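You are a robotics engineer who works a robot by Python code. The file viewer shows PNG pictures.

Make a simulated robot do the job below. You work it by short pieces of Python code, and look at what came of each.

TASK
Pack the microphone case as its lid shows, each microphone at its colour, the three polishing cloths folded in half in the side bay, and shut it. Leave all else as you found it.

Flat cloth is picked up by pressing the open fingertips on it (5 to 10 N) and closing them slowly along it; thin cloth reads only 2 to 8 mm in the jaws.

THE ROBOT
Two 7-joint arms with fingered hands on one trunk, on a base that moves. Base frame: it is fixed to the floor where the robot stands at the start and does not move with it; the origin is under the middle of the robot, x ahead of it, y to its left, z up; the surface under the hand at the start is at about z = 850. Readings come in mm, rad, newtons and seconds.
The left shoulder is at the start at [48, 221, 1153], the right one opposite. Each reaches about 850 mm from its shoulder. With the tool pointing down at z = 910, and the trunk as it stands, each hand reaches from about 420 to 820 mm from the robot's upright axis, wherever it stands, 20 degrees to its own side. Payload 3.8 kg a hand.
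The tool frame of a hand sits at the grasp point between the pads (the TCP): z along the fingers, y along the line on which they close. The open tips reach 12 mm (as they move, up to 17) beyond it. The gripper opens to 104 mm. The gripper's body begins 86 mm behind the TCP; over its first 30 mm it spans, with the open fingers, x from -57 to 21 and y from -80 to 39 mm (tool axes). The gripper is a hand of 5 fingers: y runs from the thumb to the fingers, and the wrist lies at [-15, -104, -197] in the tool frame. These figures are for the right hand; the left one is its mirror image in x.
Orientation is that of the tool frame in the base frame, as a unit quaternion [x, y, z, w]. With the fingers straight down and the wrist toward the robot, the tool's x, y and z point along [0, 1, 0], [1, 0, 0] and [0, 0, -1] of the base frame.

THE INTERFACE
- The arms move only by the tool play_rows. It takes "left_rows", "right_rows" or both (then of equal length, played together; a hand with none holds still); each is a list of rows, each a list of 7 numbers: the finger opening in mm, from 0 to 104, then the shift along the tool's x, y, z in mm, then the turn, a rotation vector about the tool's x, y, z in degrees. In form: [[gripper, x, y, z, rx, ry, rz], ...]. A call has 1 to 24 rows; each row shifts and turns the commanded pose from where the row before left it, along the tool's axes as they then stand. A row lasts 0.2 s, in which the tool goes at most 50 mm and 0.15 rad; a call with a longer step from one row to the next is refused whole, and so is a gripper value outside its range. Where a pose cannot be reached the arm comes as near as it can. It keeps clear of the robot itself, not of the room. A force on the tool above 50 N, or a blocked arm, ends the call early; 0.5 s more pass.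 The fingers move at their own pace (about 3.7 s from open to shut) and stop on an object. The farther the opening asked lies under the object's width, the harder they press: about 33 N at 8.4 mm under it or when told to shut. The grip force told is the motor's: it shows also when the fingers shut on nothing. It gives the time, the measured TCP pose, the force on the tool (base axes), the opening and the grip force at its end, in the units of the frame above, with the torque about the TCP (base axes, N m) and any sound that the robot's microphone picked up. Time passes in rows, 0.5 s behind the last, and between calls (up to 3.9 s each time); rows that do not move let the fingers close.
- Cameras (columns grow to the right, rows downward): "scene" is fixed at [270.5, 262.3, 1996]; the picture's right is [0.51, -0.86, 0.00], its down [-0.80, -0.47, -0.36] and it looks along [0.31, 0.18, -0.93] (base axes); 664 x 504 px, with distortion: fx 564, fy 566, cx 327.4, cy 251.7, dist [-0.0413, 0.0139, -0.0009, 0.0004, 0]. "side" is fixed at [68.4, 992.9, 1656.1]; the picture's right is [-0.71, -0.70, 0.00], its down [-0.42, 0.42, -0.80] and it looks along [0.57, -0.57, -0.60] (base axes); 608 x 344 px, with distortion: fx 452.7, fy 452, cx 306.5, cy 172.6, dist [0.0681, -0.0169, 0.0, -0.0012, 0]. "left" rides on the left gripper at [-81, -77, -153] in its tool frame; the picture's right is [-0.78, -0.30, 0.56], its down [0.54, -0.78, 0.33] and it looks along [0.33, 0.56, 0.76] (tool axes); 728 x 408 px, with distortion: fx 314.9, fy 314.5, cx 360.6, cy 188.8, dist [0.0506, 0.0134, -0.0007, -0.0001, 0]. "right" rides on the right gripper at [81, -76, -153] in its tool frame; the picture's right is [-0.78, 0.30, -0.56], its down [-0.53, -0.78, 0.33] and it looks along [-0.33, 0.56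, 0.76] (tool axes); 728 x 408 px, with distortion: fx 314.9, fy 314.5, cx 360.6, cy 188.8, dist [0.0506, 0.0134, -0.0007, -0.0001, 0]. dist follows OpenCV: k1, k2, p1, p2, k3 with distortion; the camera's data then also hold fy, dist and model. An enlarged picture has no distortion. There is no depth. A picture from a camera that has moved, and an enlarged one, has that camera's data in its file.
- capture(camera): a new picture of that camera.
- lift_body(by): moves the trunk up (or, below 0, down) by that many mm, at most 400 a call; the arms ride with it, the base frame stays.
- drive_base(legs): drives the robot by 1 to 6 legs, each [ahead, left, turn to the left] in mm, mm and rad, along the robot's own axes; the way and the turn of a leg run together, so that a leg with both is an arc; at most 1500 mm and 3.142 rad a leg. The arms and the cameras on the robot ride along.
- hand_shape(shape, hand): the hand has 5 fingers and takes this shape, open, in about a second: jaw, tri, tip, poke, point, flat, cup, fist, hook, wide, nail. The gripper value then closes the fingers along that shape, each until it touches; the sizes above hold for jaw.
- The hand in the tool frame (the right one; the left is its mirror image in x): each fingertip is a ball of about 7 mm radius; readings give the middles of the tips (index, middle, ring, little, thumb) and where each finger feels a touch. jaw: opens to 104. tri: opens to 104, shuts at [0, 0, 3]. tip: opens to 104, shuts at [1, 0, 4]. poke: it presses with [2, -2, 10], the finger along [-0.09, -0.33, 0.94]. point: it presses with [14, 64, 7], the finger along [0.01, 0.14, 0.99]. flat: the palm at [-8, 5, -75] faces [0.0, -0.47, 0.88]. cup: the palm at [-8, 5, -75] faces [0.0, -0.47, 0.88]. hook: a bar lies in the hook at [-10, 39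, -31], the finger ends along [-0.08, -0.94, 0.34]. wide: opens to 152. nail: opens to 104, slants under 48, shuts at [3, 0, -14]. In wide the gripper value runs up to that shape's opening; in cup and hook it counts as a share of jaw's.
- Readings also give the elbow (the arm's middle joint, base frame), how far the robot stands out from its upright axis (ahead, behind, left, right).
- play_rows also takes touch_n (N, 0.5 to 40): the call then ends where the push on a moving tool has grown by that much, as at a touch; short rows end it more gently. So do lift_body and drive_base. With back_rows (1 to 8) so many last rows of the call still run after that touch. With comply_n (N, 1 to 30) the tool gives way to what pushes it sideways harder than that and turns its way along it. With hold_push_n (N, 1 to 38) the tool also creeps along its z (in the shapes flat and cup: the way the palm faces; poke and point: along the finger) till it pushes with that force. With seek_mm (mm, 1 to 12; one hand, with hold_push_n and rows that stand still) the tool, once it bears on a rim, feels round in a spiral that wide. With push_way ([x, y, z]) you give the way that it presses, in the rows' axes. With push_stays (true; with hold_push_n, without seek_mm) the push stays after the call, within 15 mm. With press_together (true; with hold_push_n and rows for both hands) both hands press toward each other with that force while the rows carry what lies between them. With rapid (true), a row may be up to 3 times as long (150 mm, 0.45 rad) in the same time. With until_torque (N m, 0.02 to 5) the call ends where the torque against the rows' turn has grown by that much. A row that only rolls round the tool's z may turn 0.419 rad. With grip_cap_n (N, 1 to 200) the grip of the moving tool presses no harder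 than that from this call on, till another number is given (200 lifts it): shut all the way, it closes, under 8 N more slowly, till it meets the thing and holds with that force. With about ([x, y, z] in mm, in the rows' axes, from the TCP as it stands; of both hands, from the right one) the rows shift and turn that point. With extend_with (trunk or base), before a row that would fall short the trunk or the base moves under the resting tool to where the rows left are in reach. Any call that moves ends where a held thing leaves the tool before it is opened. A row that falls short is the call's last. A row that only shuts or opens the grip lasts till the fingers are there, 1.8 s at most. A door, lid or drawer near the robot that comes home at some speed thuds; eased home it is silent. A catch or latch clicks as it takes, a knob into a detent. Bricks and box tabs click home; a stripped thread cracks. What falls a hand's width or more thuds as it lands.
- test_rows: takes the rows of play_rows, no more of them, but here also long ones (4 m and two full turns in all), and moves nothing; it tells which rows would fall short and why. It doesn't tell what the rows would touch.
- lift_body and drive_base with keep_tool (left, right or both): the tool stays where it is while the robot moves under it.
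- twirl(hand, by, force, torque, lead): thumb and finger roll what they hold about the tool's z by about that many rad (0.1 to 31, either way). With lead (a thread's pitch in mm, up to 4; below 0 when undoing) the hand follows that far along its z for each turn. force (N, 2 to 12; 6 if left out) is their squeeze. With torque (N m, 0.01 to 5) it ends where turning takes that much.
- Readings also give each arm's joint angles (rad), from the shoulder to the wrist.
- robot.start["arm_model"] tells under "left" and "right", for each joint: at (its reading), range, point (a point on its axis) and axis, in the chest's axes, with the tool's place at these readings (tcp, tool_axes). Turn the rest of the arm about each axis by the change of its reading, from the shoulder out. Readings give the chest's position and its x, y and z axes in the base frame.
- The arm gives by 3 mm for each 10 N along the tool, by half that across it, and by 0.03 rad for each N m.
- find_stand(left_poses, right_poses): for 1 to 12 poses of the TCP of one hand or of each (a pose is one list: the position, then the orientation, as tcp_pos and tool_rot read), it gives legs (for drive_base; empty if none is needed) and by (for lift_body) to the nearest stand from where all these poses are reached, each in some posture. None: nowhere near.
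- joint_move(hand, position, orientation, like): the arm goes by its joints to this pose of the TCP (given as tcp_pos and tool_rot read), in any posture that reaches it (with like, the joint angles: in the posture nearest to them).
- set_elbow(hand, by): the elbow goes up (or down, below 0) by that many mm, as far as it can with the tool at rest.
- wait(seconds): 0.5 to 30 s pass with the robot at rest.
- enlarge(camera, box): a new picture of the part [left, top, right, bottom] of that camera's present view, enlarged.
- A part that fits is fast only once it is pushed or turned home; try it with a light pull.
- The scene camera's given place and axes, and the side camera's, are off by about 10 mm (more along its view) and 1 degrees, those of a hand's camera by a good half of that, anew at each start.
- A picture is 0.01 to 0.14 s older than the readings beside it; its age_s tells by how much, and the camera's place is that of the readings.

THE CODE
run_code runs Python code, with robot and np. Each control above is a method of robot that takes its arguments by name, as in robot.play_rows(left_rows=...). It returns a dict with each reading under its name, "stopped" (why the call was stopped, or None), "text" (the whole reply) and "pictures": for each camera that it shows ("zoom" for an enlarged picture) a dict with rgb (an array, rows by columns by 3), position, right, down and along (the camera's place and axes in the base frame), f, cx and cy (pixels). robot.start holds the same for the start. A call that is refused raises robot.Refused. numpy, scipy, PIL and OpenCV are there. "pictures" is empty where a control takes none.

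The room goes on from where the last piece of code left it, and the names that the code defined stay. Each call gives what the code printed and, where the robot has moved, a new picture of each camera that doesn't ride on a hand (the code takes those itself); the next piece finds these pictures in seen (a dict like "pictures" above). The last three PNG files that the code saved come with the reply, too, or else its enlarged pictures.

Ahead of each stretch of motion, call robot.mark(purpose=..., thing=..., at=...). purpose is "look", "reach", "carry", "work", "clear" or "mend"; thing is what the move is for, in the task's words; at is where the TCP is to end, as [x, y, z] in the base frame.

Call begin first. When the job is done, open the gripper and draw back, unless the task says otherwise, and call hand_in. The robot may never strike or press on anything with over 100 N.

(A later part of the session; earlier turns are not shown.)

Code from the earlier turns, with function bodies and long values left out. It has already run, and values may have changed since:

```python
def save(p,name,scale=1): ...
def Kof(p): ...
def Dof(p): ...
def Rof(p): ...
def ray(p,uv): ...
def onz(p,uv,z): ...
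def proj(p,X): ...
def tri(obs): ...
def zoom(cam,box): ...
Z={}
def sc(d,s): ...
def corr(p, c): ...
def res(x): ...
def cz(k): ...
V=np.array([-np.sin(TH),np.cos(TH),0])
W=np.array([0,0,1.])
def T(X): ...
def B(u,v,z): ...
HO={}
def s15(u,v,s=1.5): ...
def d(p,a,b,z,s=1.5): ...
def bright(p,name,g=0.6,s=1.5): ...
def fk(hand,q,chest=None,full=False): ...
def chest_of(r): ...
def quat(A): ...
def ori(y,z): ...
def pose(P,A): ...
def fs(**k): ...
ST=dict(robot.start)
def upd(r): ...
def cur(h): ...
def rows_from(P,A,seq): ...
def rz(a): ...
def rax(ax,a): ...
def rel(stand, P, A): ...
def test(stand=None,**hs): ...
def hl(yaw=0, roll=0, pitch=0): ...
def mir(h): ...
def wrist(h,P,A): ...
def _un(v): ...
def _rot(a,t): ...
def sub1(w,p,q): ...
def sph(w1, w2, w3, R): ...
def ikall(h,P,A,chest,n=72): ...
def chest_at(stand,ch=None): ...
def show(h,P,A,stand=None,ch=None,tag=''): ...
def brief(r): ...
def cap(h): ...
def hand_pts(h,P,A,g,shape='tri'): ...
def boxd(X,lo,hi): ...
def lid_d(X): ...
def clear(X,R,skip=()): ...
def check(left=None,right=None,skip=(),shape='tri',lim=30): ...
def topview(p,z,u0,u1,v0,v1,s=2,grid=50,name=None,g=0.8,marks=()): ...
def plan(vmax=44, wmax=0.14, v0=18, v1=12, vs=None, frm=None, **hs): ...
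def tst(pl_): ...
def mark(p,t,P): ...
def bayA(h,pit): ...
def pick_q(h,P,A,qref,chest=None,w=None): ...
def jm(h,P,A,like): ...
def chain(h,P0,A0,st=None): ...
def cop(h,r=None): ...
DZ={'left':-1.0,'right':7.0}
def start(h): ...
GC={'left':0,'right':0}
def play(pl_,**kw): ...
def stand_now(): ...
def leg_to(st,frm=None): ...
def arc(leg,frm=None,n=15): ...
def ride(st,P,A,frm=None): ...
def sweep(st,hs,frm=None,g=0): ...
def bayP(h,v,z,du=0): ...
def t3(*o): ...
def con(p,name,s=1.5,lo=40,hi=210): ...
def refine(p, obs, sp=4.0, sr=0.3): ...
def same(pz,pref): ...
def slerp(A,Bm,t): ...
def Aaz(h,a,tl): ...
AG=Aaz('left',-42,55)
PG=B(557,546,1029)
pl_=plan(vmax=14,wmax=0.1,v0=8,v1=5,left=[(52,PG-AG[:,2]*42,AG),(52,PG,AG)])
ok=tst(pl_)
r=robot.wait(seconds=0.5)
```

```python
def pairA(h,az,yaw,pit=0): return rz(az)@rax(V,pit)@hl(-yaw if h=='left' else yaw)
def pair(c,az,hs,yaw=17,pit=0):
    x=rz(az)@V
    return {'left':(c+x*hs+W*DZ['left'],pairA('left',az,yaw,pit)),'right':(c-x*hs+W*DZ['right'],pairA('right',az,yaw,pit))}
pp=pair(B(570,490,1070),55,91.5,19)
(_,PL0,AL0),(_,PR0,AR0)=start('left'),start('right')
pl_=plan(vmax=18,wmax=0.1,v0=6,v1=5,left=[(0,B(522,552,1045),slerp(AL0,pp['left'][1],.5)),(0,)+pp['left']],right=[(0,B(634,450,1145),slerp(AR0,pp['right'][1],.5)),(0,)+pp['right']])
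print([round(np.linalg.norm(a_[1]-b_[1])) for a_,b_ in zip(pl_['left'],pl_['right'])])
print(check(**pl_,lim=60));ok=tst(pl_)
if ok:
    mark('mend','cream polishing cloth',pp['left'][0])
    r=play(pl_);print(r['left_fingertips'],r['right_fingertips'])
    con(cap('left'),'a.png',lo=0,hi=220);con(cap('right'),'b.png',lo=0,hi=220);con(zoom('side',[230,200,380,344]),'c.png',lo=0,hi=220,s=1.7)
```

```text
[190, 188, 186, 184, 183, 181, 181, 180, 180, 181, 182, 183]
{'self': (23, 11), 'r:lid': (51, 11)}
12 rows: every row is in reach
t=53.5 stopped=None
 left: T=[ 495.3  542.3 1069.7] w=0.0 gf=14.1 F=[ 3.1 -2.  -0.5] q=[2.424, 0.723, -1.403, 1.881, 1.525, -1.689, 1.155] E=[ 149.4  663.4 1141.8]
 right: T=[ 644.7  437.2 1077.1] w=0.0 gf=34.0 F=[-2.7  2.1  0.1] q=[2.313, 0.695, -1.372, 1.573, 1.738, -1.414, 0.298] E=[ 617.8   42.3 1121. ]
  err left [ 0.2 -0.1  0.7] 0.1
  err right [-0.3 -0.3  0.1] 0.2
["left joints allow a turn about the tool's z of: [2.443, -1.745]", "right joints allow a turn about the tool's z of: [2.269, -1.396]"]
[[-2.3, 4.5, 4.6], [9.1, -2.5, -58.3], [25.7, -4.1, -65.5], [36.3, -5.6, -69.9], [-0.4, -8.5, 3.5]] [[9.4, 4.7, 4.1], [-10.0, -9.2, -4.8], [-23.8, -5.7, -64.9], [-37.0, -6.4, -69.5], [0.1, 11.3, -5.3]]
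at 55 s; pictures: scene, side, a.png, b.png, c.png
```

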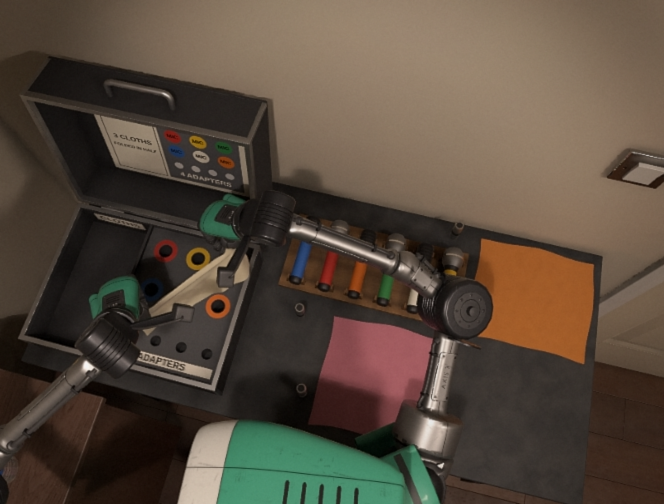

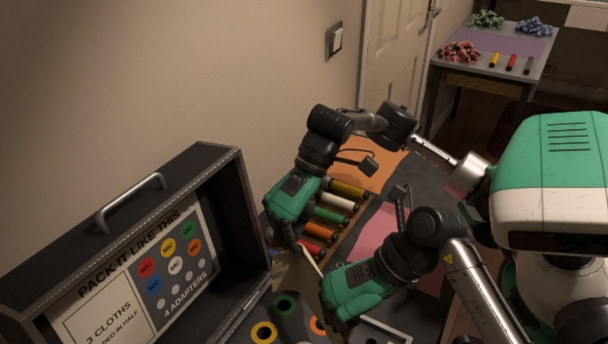

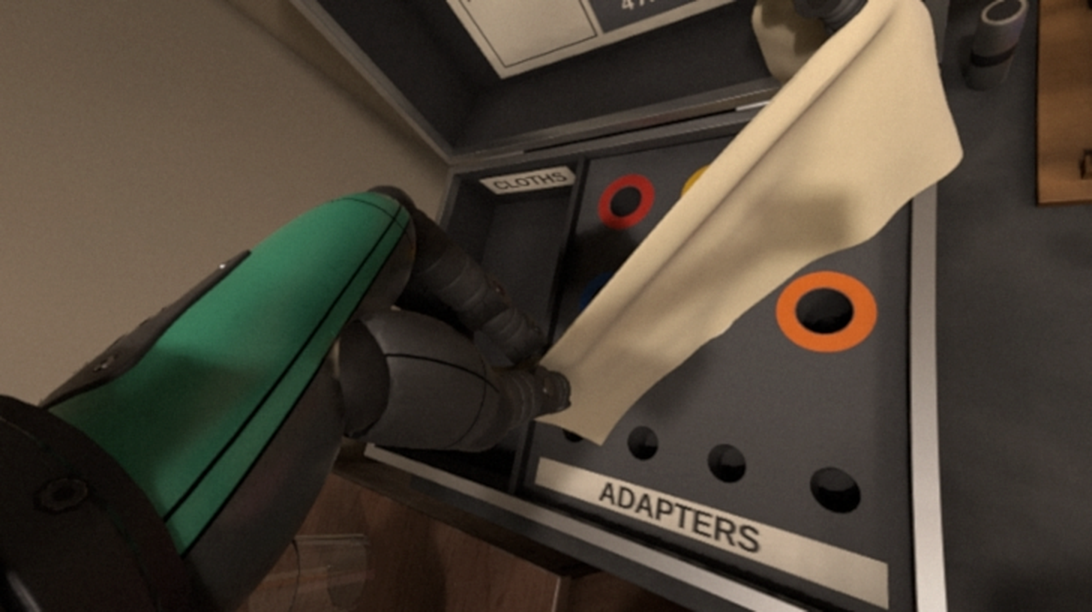

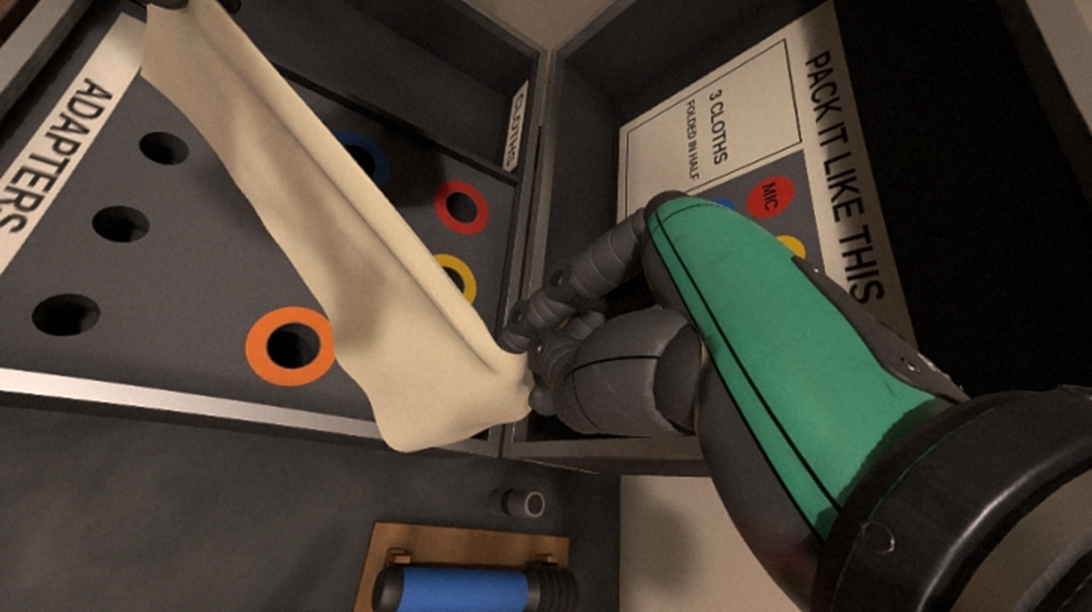

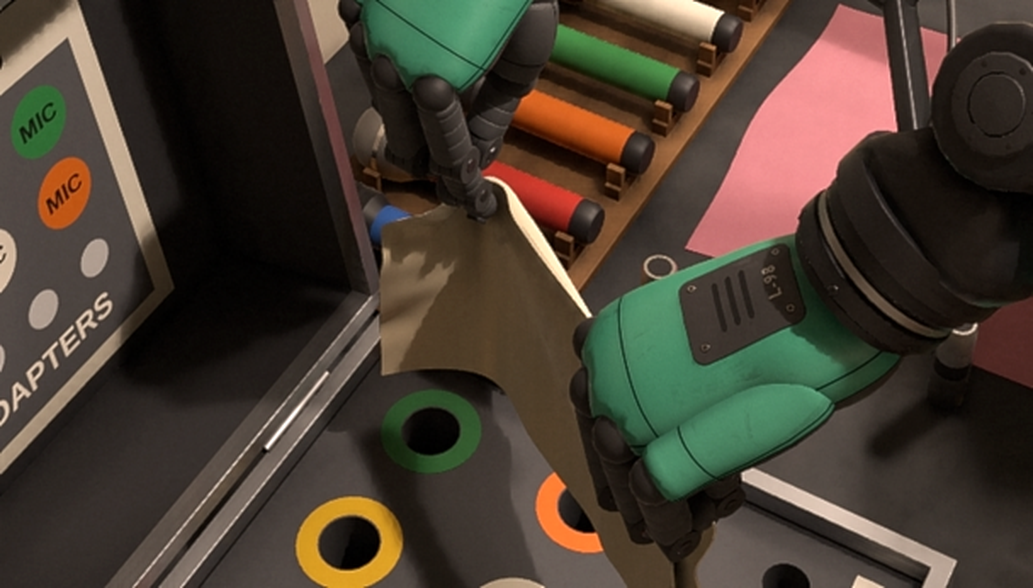

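```python
(_,PL0,AL0),(_,PR0,AR0)=start('left'),start('right')
PL1=B(535,555,1190);AL1=pairA('left',55,10,-10)
e_=rz(55)@(-V)
PR1=PL1+e_*85-W*138;AR1=Aaz('right',145,45)
print(T(PR1),T(AR1[:,1]))
pl_=plan(vmax=18,wmax=0.1,v0=8,v1=5,left=[(0,B(515,545,1135),slerp(AL0,AL1,.5)),(0,PL1,AL1)],right=[(0,B(636,462,1065),slerp(AR0,AR1,.5)),(0,PR1,AR1)])
print([round(np.linalg.norm(a_[1]-b_[1])) for a_,b_ in zip(pl_['left'],pl_['right'])])
print(check(**pl_,lim=60));ok=tst(pl_)
show('right',PR1-W*40,Aaz('right',145,55));show('left',PL1,AL1)
```

```text
[ 604.6  506.2 1052. ] [ 0.6  0.8 -0. ]
[179, 174, 169, 165, 162, 161, 159, 160, 161, 162]
{'r:lid': (26, 5), 'self': (25, 0)}
10 rows: every row is in reach
 right d=448 | br1 n=39 mg=0.74 q=[ 1.4  0.6 -0.7  1.7 -1.6  1.2 -2.3] E=[624.  59. 926.] | br-1 n=37 mg=0.78 q=[ 2.   0.9 -1.4  1.7  2.1 -0.7  0.8] E=[ 633.    5. 1043.]
 left d=497 | br1 n=9 mg=0.25 q=[ 2.7  0.5 -1.5  1.5  1.5 -1.8  1.1] E=[ 180.  606. 1209.] | br-1 n=9 mg=0.25 q=[ 2.7  0.5 -1.5  1.5 -1.7  1.8 -2. ] E=[ 180.  606. 1209.]
at 55 s; pictures: scene, side
```

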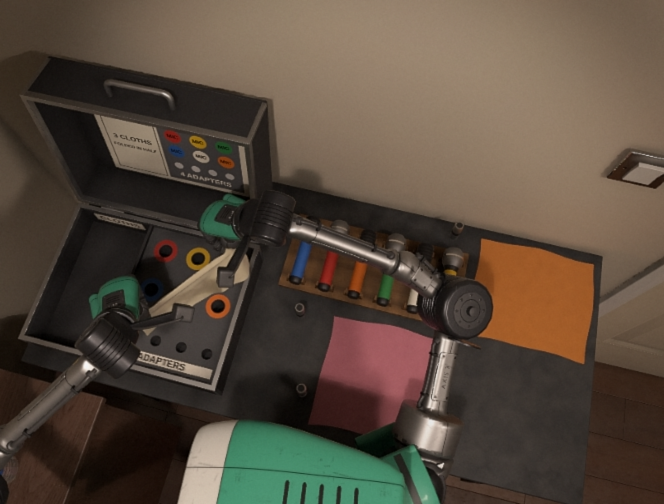

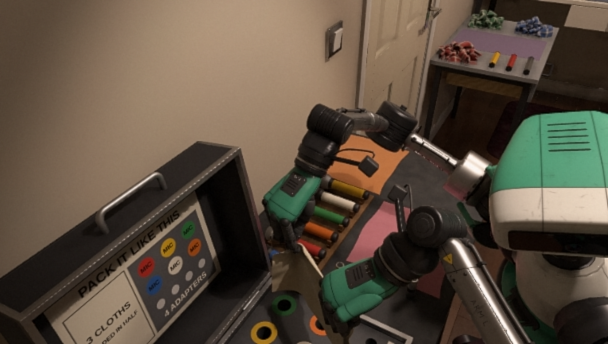

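```python
mark('mend','cream polishing cloth',PR1)
r=play(pl_)
if not r['stopped']:
    r=robot.play_rows(right_rows=[[45,0,0,0,0,0,0],[60,0,0,-8,0,0,0],[60,-6,0,-14,0,0,0],[60,-6,0,-12,0,0,0]]);brief(r);GC['right']=60
    r=upd(robot.hand_shape(shape='tip',hand='right'));GC['right']=100;print(r['stopped'],r['left_fingertips'],r['right_fingertips'])
    Z['l0_8']=cap('left');Z['r0_8']=cap('right')
    con(Z['l0_8'],'a.png',lo=0,hi=220);con(Z['r0_8'],'b.png',lo=0,hi=220);con(zoom('side',[230,200,380,344]),'c.png',lo=0,hi=220,s=1.7)
```

```text
t=57.4 stopped=None
 left: T=[ 536.2  555.1 1189.4] w=0.0 gf=14.1 F=[ 0.1 -0.  -1. ] q=[2.609, 0.463, -1.419, 1.477, 1.414, -1.799, 1.086] E=[ 189.2  609.5 1199.9]
 right: T=[ 605.9  506.  1052.3] w=0.0 gf=32.9 F=[-0.1  0.   0.8] q=[2.061, 0.778, -1.323, 1.66, 1.895, -0.967, 0.85] E=[ 632.7   28.8 1061.9]
  err left [ 1.2  0.1 -0.6] 0.4
  err right [ 1.2 -0.3  0.3] 0.3
["left joints allow a turn about the tool's z of: [2.094, -1.047]", "right joints allow a turn about the tool's z of: [1.92, -2.094]"]
t=59.4 stopped=None
 left: T=[ 536.   555.4 1189.1] w=0.0 gf=14.4 F=[-0.2  0.2 -0.4] q=[2.609, 0.464, -1.419, 1.48, 1.414, -1.799, 1.087] E=[ 188.2  610.1 1199.9]
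 right: T=[ 632.4  487.3 1067.3] w=58.1 gf=0.2 F=[-0.2 -0.2  0.2] q=[2.058, 0.803, -1.279, 1.593, 1.946, -1.038, 0.763] E=[ 632.8   21.3 1061.9]
None [[-2.3, 4.5, 4.6], [9.1, -2.5, -58.3], [25.7, -4.1, -65.5], [36.3, -5.6, -69.9], [-0.4, -8.5, 3.5]] [[0.7, 58.4, 1.7], [-8.8, -4.5, -46.4], [-25.4, -7.3, -55.5], [-37.1, -7.8, -62.1], [0.8, -58.8, 1.9]]
at 62 s; pictures: scene, side, a.png, b.png, c.png
```

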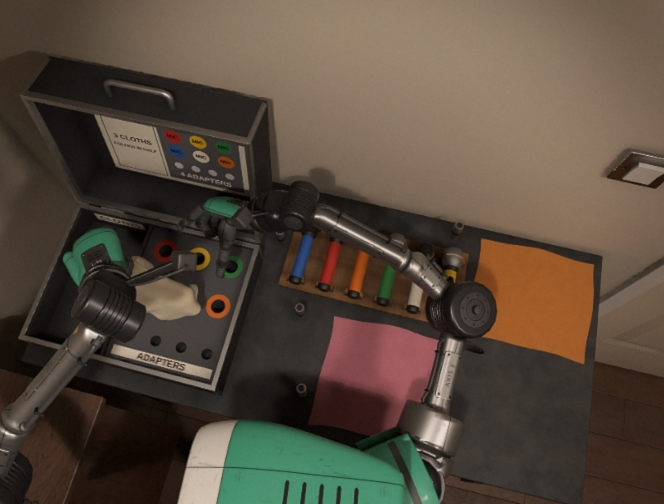

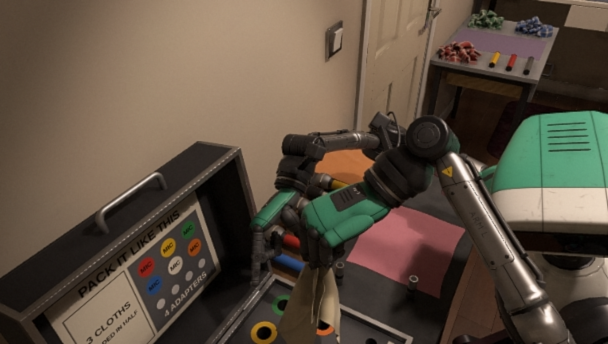

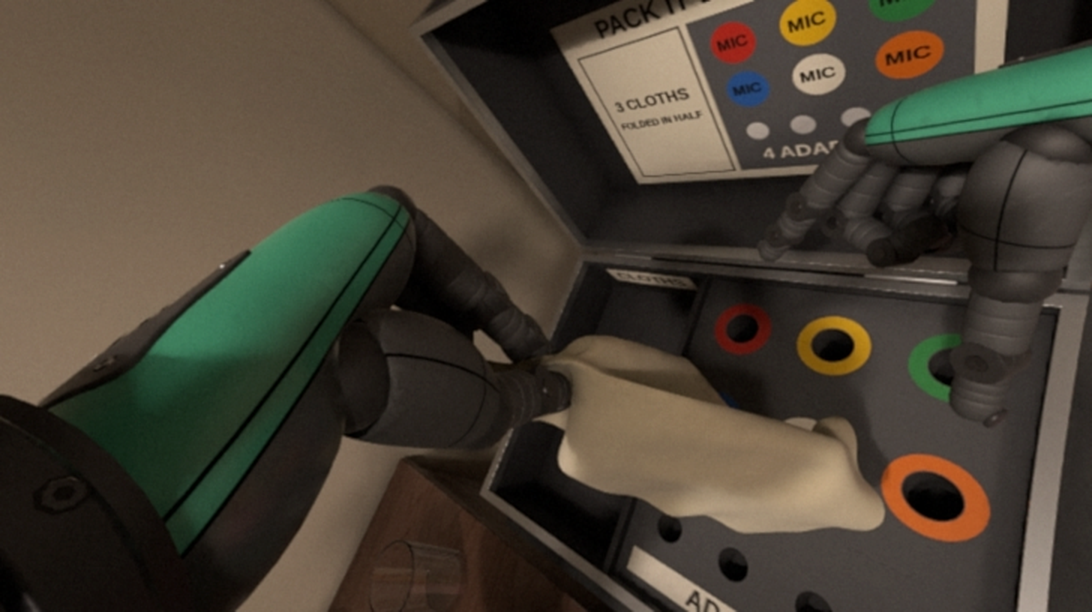

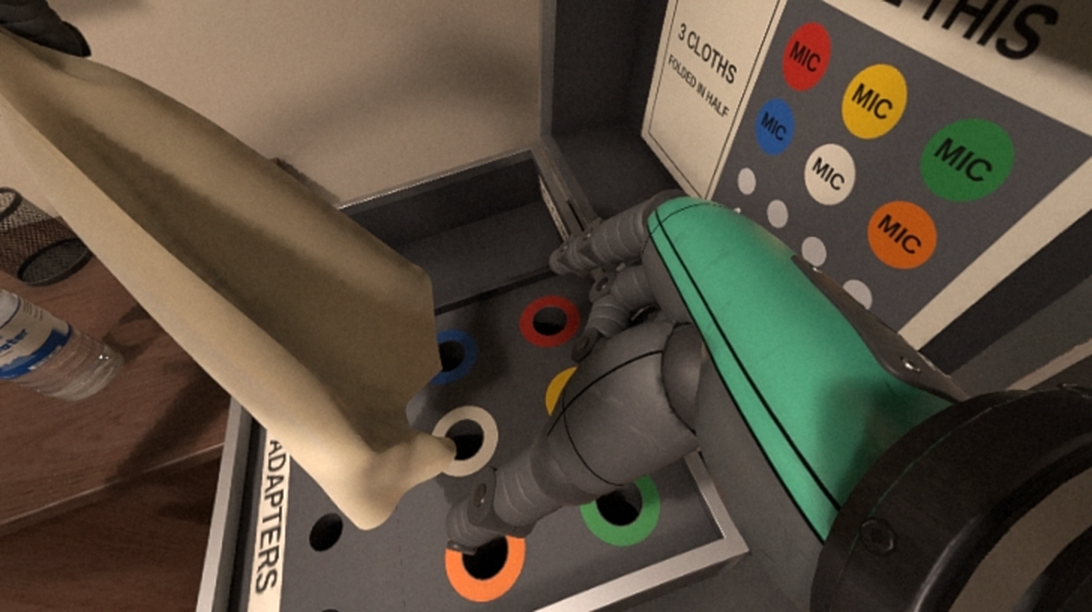

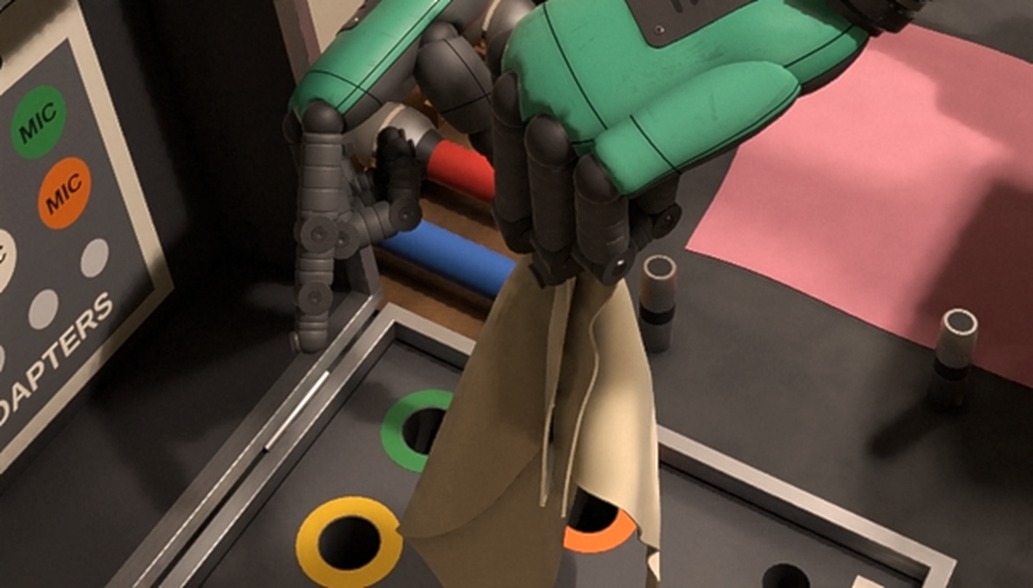

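```python
Z['l0_9']=zoom('left',[400,230,620,380]);Z['r0_9']=zoom('right',[130,150,360,370]);Z['sc_9']=zoom('scene',[125,255,220,335])
con(Z['l0_9'],'a.png',lo=10,hi=170);con(Z['r0_9'],'b.png',lo=10,hi=190,s=2);con(Z['sc_9'],'c.png',lo=10,hi=210)
```

```text
at 63 s; pictures: a.png, b.png, c.png
```

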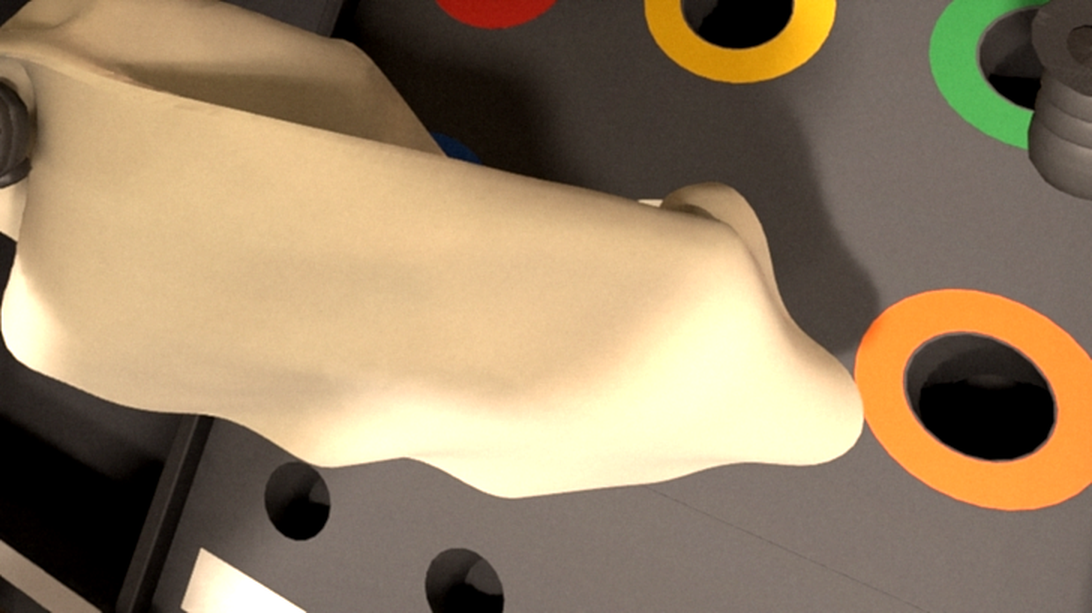

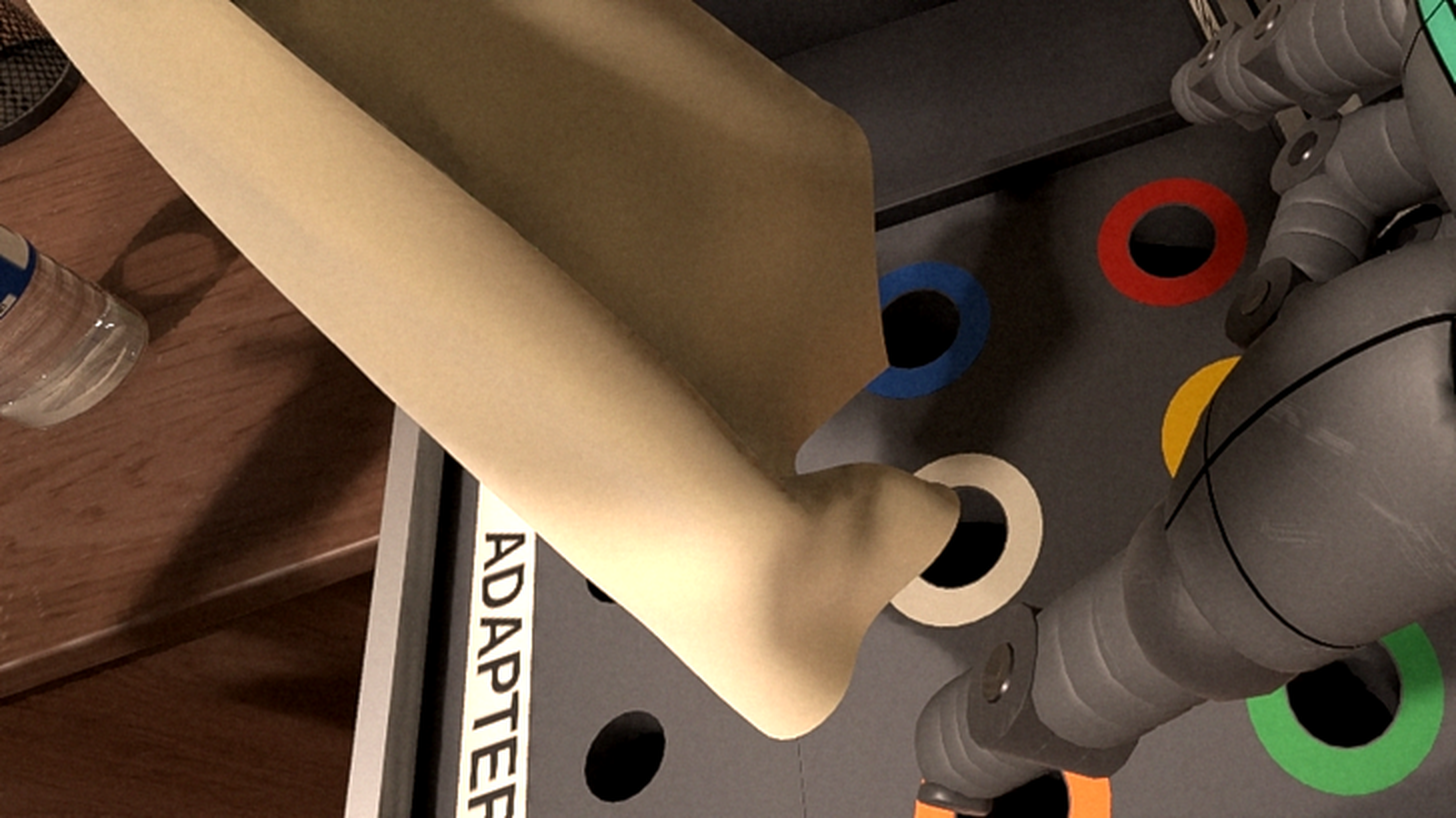

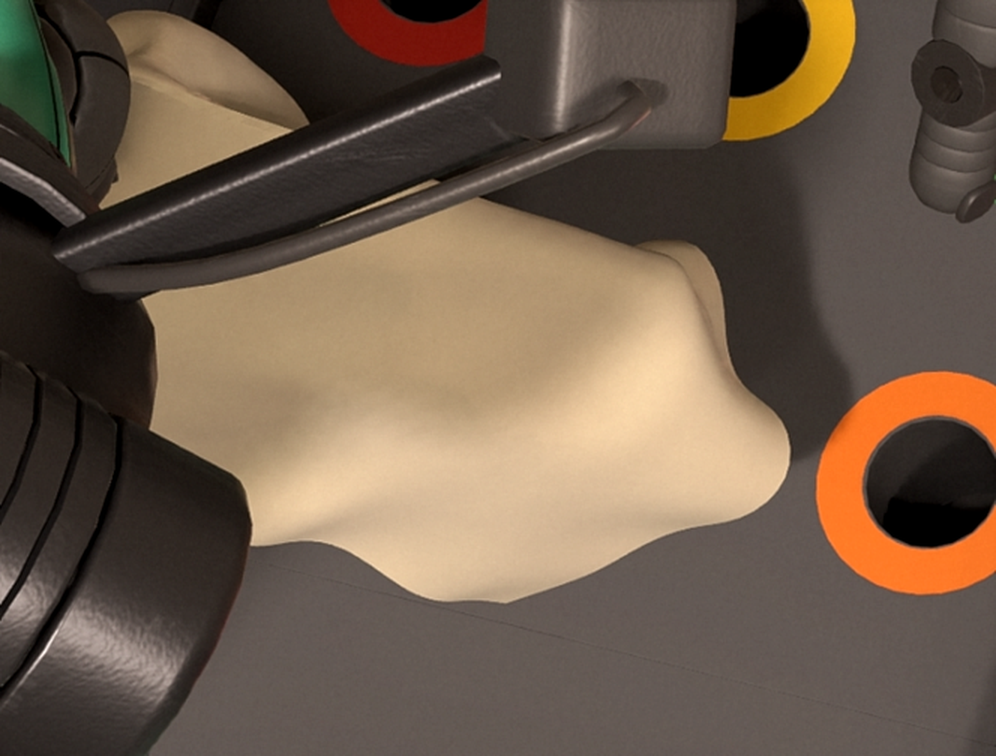

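```python
pl8=refine(cz('l0_8'),[(HO['yellow'],s15(834,346)),(HO['red'],s15(743,328)),(HO['orange'],s15(936,497)),(HO['h2'],s15(733,565))])
pr8=refine(cz('r0_8'),[(HO['red'],s15(550,320)),(HO['white'],s15(465,440)),(HO['h3'],s15(326,533)),(HO['green'],s15(621,506))])
pl9=same(Z['l0_9'],pl8);pr9=same(Z['r0_9'],pr8);pc9=cz('sc_9')
def epi(p1,uv,p2,zs,s=1): return [tuple(np.round((proj(p2,onz(p1,uv,z))+.5)*s-.5)) for z in zs]
n0=t3((pl9,s15(510,497)),(pc9,s15(505,603)))
n1=t3((pl9,s15(735,463)),(pc9,s15(680,533)))
n2=t3((pl9,s15(860,432)),(pc9,s15(788,468)),(pr9,s15(790,738,2)))
n3=t3((pl9,s15(790,330)),(pc9,s15(733,378)),(pr9,s15(872,622,2)))
n4=t3((pl9,s15(735,187)),(pc9,s15(700,245)),(pr9,s15(958,503,2)))
n5=t3((pl9,s15(738,232)),(pc9,s15(680,268)),(pr9,s15(790,500,2)))
print([round(np.linalg.norm(a_-b_),1) for a_,b_ in((n0,n1),(n1,n2),(n2,n3),(n3,n4))])
for z in(940,950,960,970,980): print(z,T(onz(pr9,s15(890,368,2),z)),T(onz(pr9,s15(797,465,2),z)))
```

```text
shift [-0.6 -0.9 -2.6] [-0.1  0.1 -0.1] res 1.5
shift [ 6.6  0.5 -3.9] [-0.7 -0.1 -0.2] res 3.1
[ 510.  518. 1009.] [7.1, 7.1]
[535.9 493.2 980.5] [1.6, 1.6]
[550.2 472.2 995.9] [1.1, 1.4, 0.5]
[566.2 490.  989.5] [1.8, 1.2, 1.5]
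[589.7 503.8 998. ] [0.6, 1.9, 2.2]
[ 571.8  489.6 1047.9] [1.1, 1.8, 2.9]
[np.float64(45.9), np.float64(29.7), np.float64(24.7), np.float64(28.6)]
940 [567.5 579.3 940. ] [538.4 559.3 940. ]
950 [569.8 573.  950. ] [541.7 553.6 950. ]
960 [572.2 566.7 960. ] [545.1 548.  960. ]
970 [574.5 560.4 970. ] [548.4 542.4 970. ]
980 [576.8 554.  980. ] [551.7 536.8 980. ]
at 63 s; pictures: none, as the robot has not moved
```

```python
def tcp_off(h,pref,ptold):
    P,A=cur(h);c_=Rof(ptold)@(P-ptold['position']);return pref['position']+Rof(pref).T@c_-P
off=tcp_off('right',pr8,cz('r0_8'));print(T(off))
print('thumb/index seen',[T(x) for x in(tri([(pl8,s15(977,398)),(pr8,s15(470,530))])[0],tri([(pl8,s15(769,250)),(pr8,s15(563,261))])[0])],[T(cur('right')[0]+cur('right')[1]@np.array(ST['right_fingertips'][i])) for i in(4,0)])
AG=Aaz('right',131,57);PG=B(562,499,1024)-off
pl_=plan(vmax=12,wmax=0.1,v0=8,v1=5,right=[(66,PG-AG[:,2]*48,AG),(56,PG,AG)])
print(check(right=pl_['right'],left=[start('left')]*len(pl_['right']),lim=60));ok=tst(pl_)
if ok:
    mark('mend','cream polishing cloth',PG)
    r=play(pl_);print(r['right_fingertips'])
    con(zoom('left',[440,220,660,370]),'a.png',lo=10,hi=190);con(zoom('right',[220,150,450,330]),'b.png',lo=10,hi=210);con(zoom('scene',[150,260,230,330]),'c.png',lo=0,hi=210,s=1.2)
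```

```text
[ 5.5 -1.4 -5. ]
thumb/index seen [array([ 598.6,  441.9, 1061.9]), array([ 662.8,  541.1, 1059. ])] [array([ 596.9,  440.4, 1066.5]), array([ 664.7,  536. , 1067. ])]
{'r:lid': (14, 0), 'self': (89, 0)}
10 rows: every row is in reach
t=65.1 stopped=None
 left: T=[ 535.5  556.1 1189.5] w=0.0 gf=14.2 F=[ 0.   0.1 -0.4] q=[2.611, 0.464, -1.419, 1.478, 1.414, -1.801, 1.084] E=[ 188.2  610.1 1199.9]
 right: T=[ 556.2  500.8 1029.6] w=56.6 gf=0.1 F=[-0.  -0.1  0.1] q=[2.075, 0.946, -1.443, 2.065, 1.492, -0.675, 1.546] E=[ 627.3  -19.5 1055. ]
  err right [-0.3  0.4  0.6] 0.2
["right joints allow a turn about the tool's z of: [2.443, -0.524]"]
[[-0.2, 34.7, 4.0], [-10.0, -3.7, -47.2], [-25.4, -7.3, -55.5], [-36.2, -7.5, -62.4], [-0.3, -36.5, 2.7]]
at 65 s; pictures: scene, side, a.png, b.png, c.png
```

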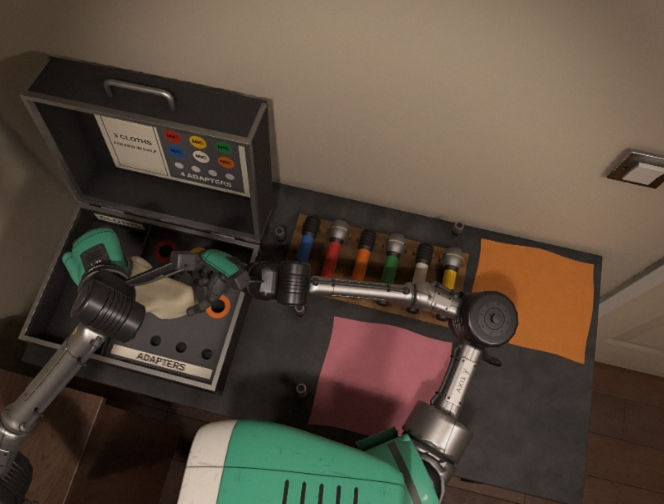

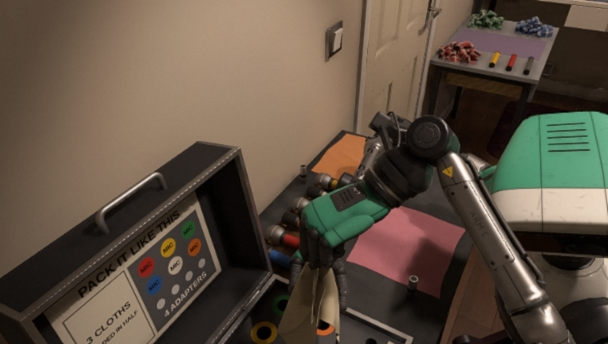

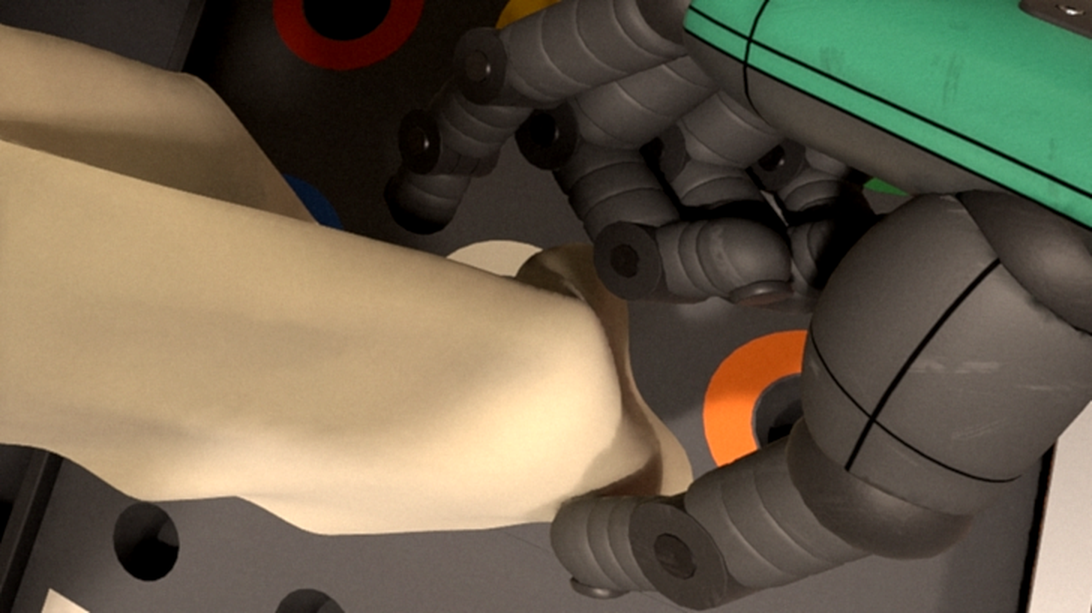

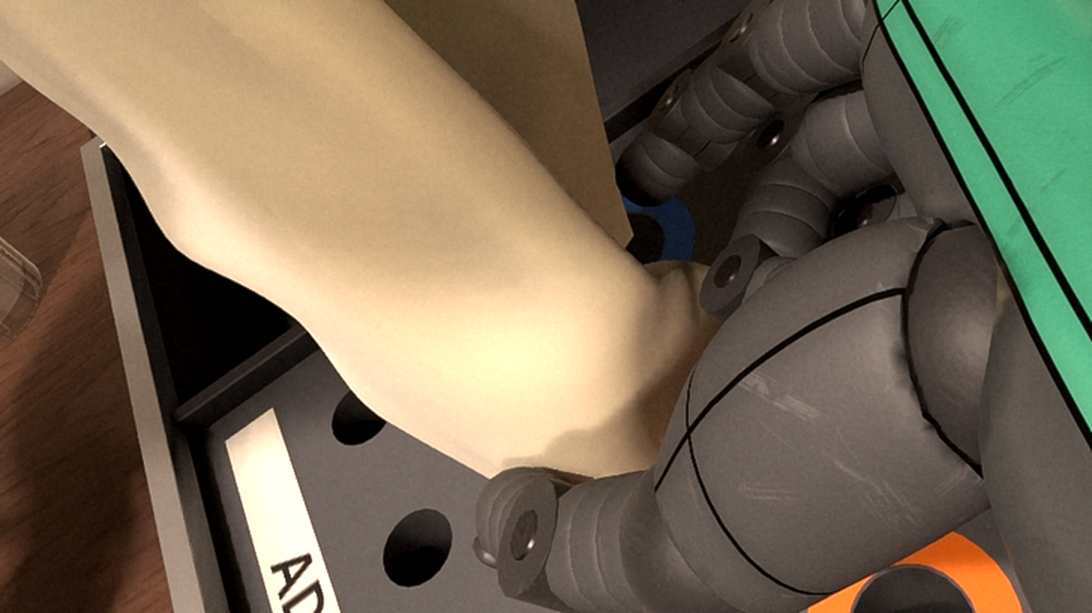

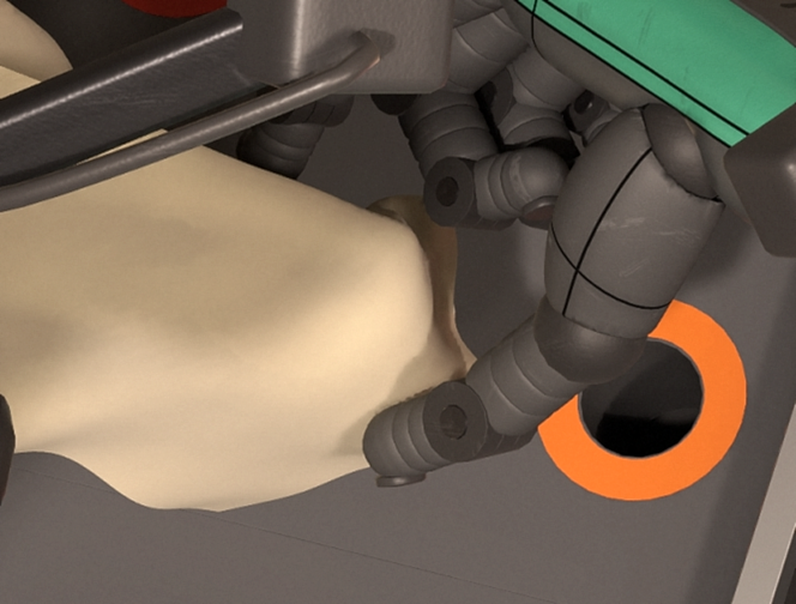

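```python
r=robot.play_rows(right_rows=[[0,0,-2,-1,0,0,0],[0,0,-2,-1,0,0,0]]+[[0,0,0,0,0,0,0]]*10,grip_cap_n=14);brief(r);GC['right']=0;print(r['left_fingertips'],r['right_fingertips'])
con(zoom('left',[440,220,660,370]),'a.png',lo=10,hi=190);con(zoom('right',[220,150,450,330]),'b.png',lo=10,hi=210)
```

```text
t=68.1 stopped=None
 left: T=[ 535.4  556.  1189.4] w=0.0 gf=14.1 F=[ 0.1 -0.1 -0.3] q=[2.611, 0.464, -1.419, 1.478, 1.414, -1.801, 1.086] E=[ 188.2  610.1 1199.9]
 right: T=[ 554.1  496.8 1030.8] w=0.0 gf=14.0 F=[ 0.1 -0.2  0.2] q=[2.077, 0.958, -1.438, 2.079, 1.494, -0.679, 1.548] E=[ 626.7  -22.4 1055.1]
[[-2.3, 4.5, 4.6], [9.1, -2.5, -58.3], [25.7, -4.1, -65.5], [36.3, -5.6, -69.9], [-0.4, -8.5, 3.5]] [[1.5, 5.7, 5.4], [-8.7, -4.1, -53.4], [-25.4, -7.7, -60.1], [-35.9, -7.0, -65.4], [-0.8, -7.7, 4.4]]
at 69 s; pictures: scene, side, a.png, b.png
```

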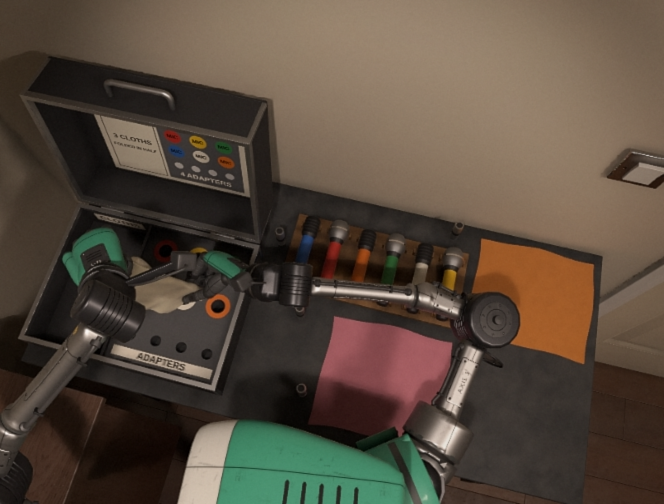

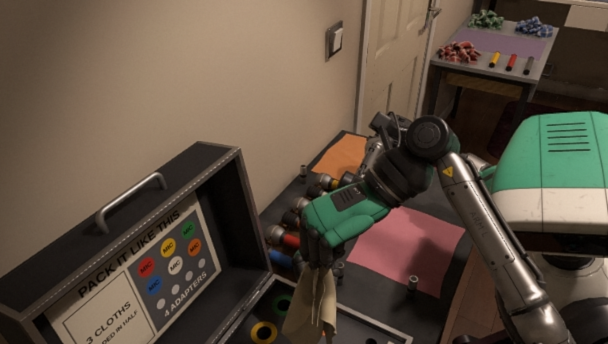

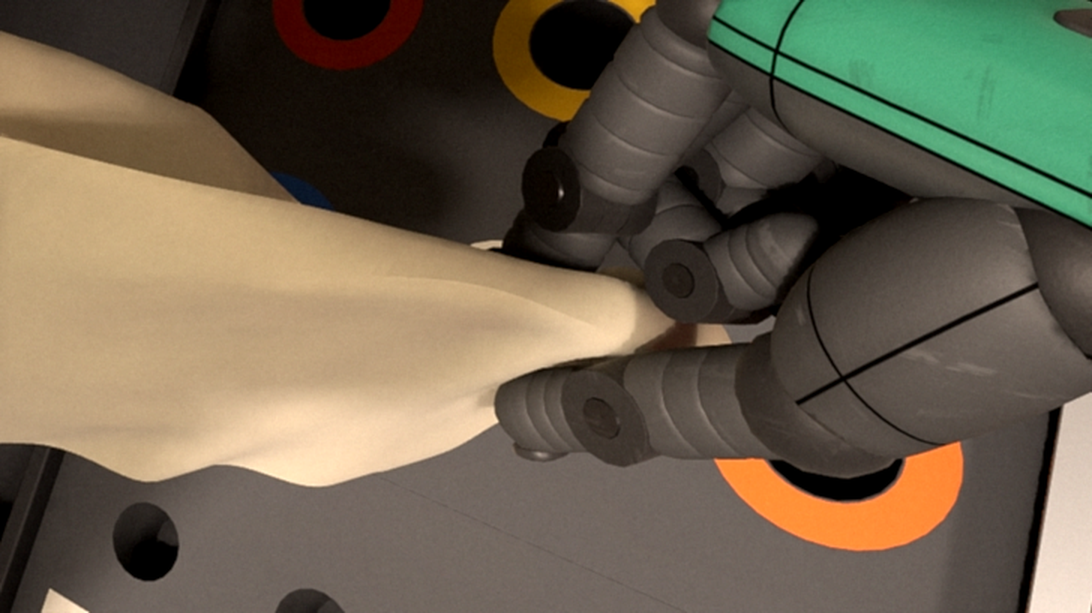

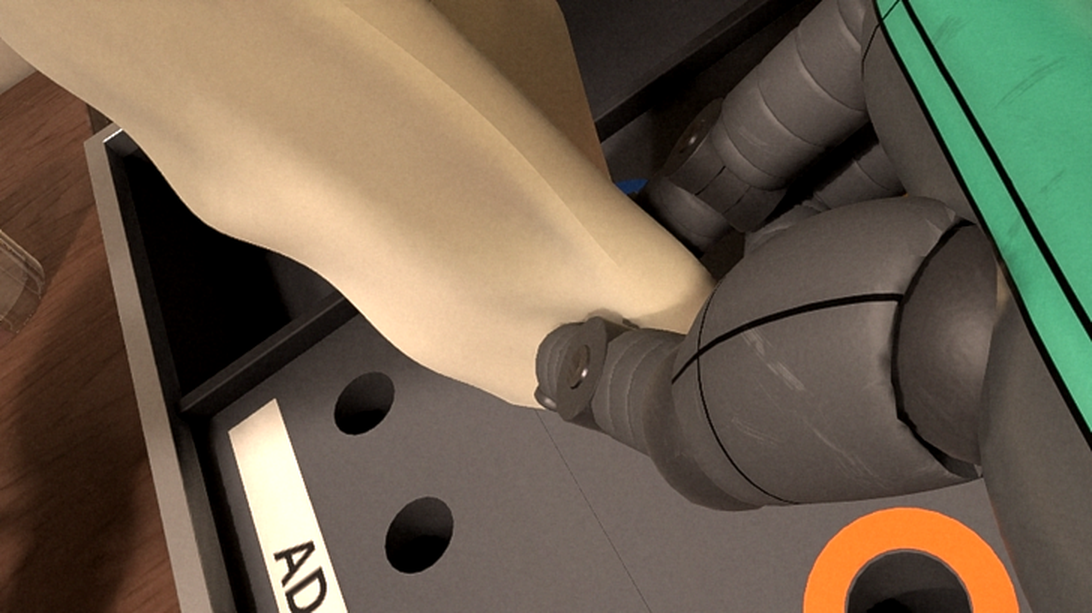

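```python
pp=pair(B(560,500,1060),55,90,20)
(_,PL0,AL0),(_,PR0,AR0)=start('left'),start('right')
pl_=plan(vmax=20,wmax=0.11,v0=6,v1=5,left=[(0,B(505,555,1140),slerp(AL0,pp['left'][1],.5)),(0,)+pp['left']],right=[(0,B(603,468,1045),slerp(AR0,pp['right'][1],.5)),(0,)+pp['right']])
print([round(np.linalg.norm(a_[1]-b_[1])) for a_,b_ in zip(pl_['left'],pl_['right'])])
print(check(**pl_,lim=60));ok=tst(pl_)
if ok:
    mark('carry','cream polishing cloth',pp['left'][0])
    r=play(pl_);print(r['left_fingertips'],r['right_fingertips'])
    con(cap('left'),'a.png',lo=0,hi=220);con(cap('right'),'b.png',lo=0,hi=220);con(zoom('side',[230,200,380,344]),'c.png',lo=0,hi=220,s=1.7)
```

```text
[169, 167, 164, 163, 162, 162, 162, 163, 165, 169, 173, 177, 180]
{'self': (24, 12), 'r:lid': (49, 6)}
13 rows: every row is in reach
t=71.8 stopped=None
 left: T=[ 486.   551.9 1058.8] w=0.0 gf=14.2 F=[ 0.2 -0.2 -0.1] q=[2.417, 0.782, -1.417, 1.93, 1.531, -1.66, 1.124] E=[ 134.8  670.5 1133.8]
 right: T=[ 633.5  448.4 1066.7] w=0.0 gf=13.6 F=[-0.1 -0.1  0. ] q=[2.32, 0.674, -1.403, 1.592, 1.74, -1.381, 0.318] E=[ 617.4   47.7 1122.9]
  err left [-0.2  0.3 -0.2] 0.4
  err right [-0.2  0.1 -0.3] 0.4
["left joints allow a turn about the tool's z of: [2.443, -1.92]", "right joints allow a turn about the tool's z of: [2.269, -1.571]"]
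[[-2.3, 4.5, 4.6], [9.1, -2.5, -58.3], [25.7, -4.1, -65.5], [36.3, -5.6, -69.9], [-0.4, -8.5, 3.5]] [[1.5, 5.7, 5.4], [-9.1, -2.3, -59.0], [-25.4, -4.2, -65.7], [-36.9, -6.2, -69.8], [-0.8, -7.7, 4.4]]
at 72 s; pictures: scene, side, a.png, b.png, c.png
```

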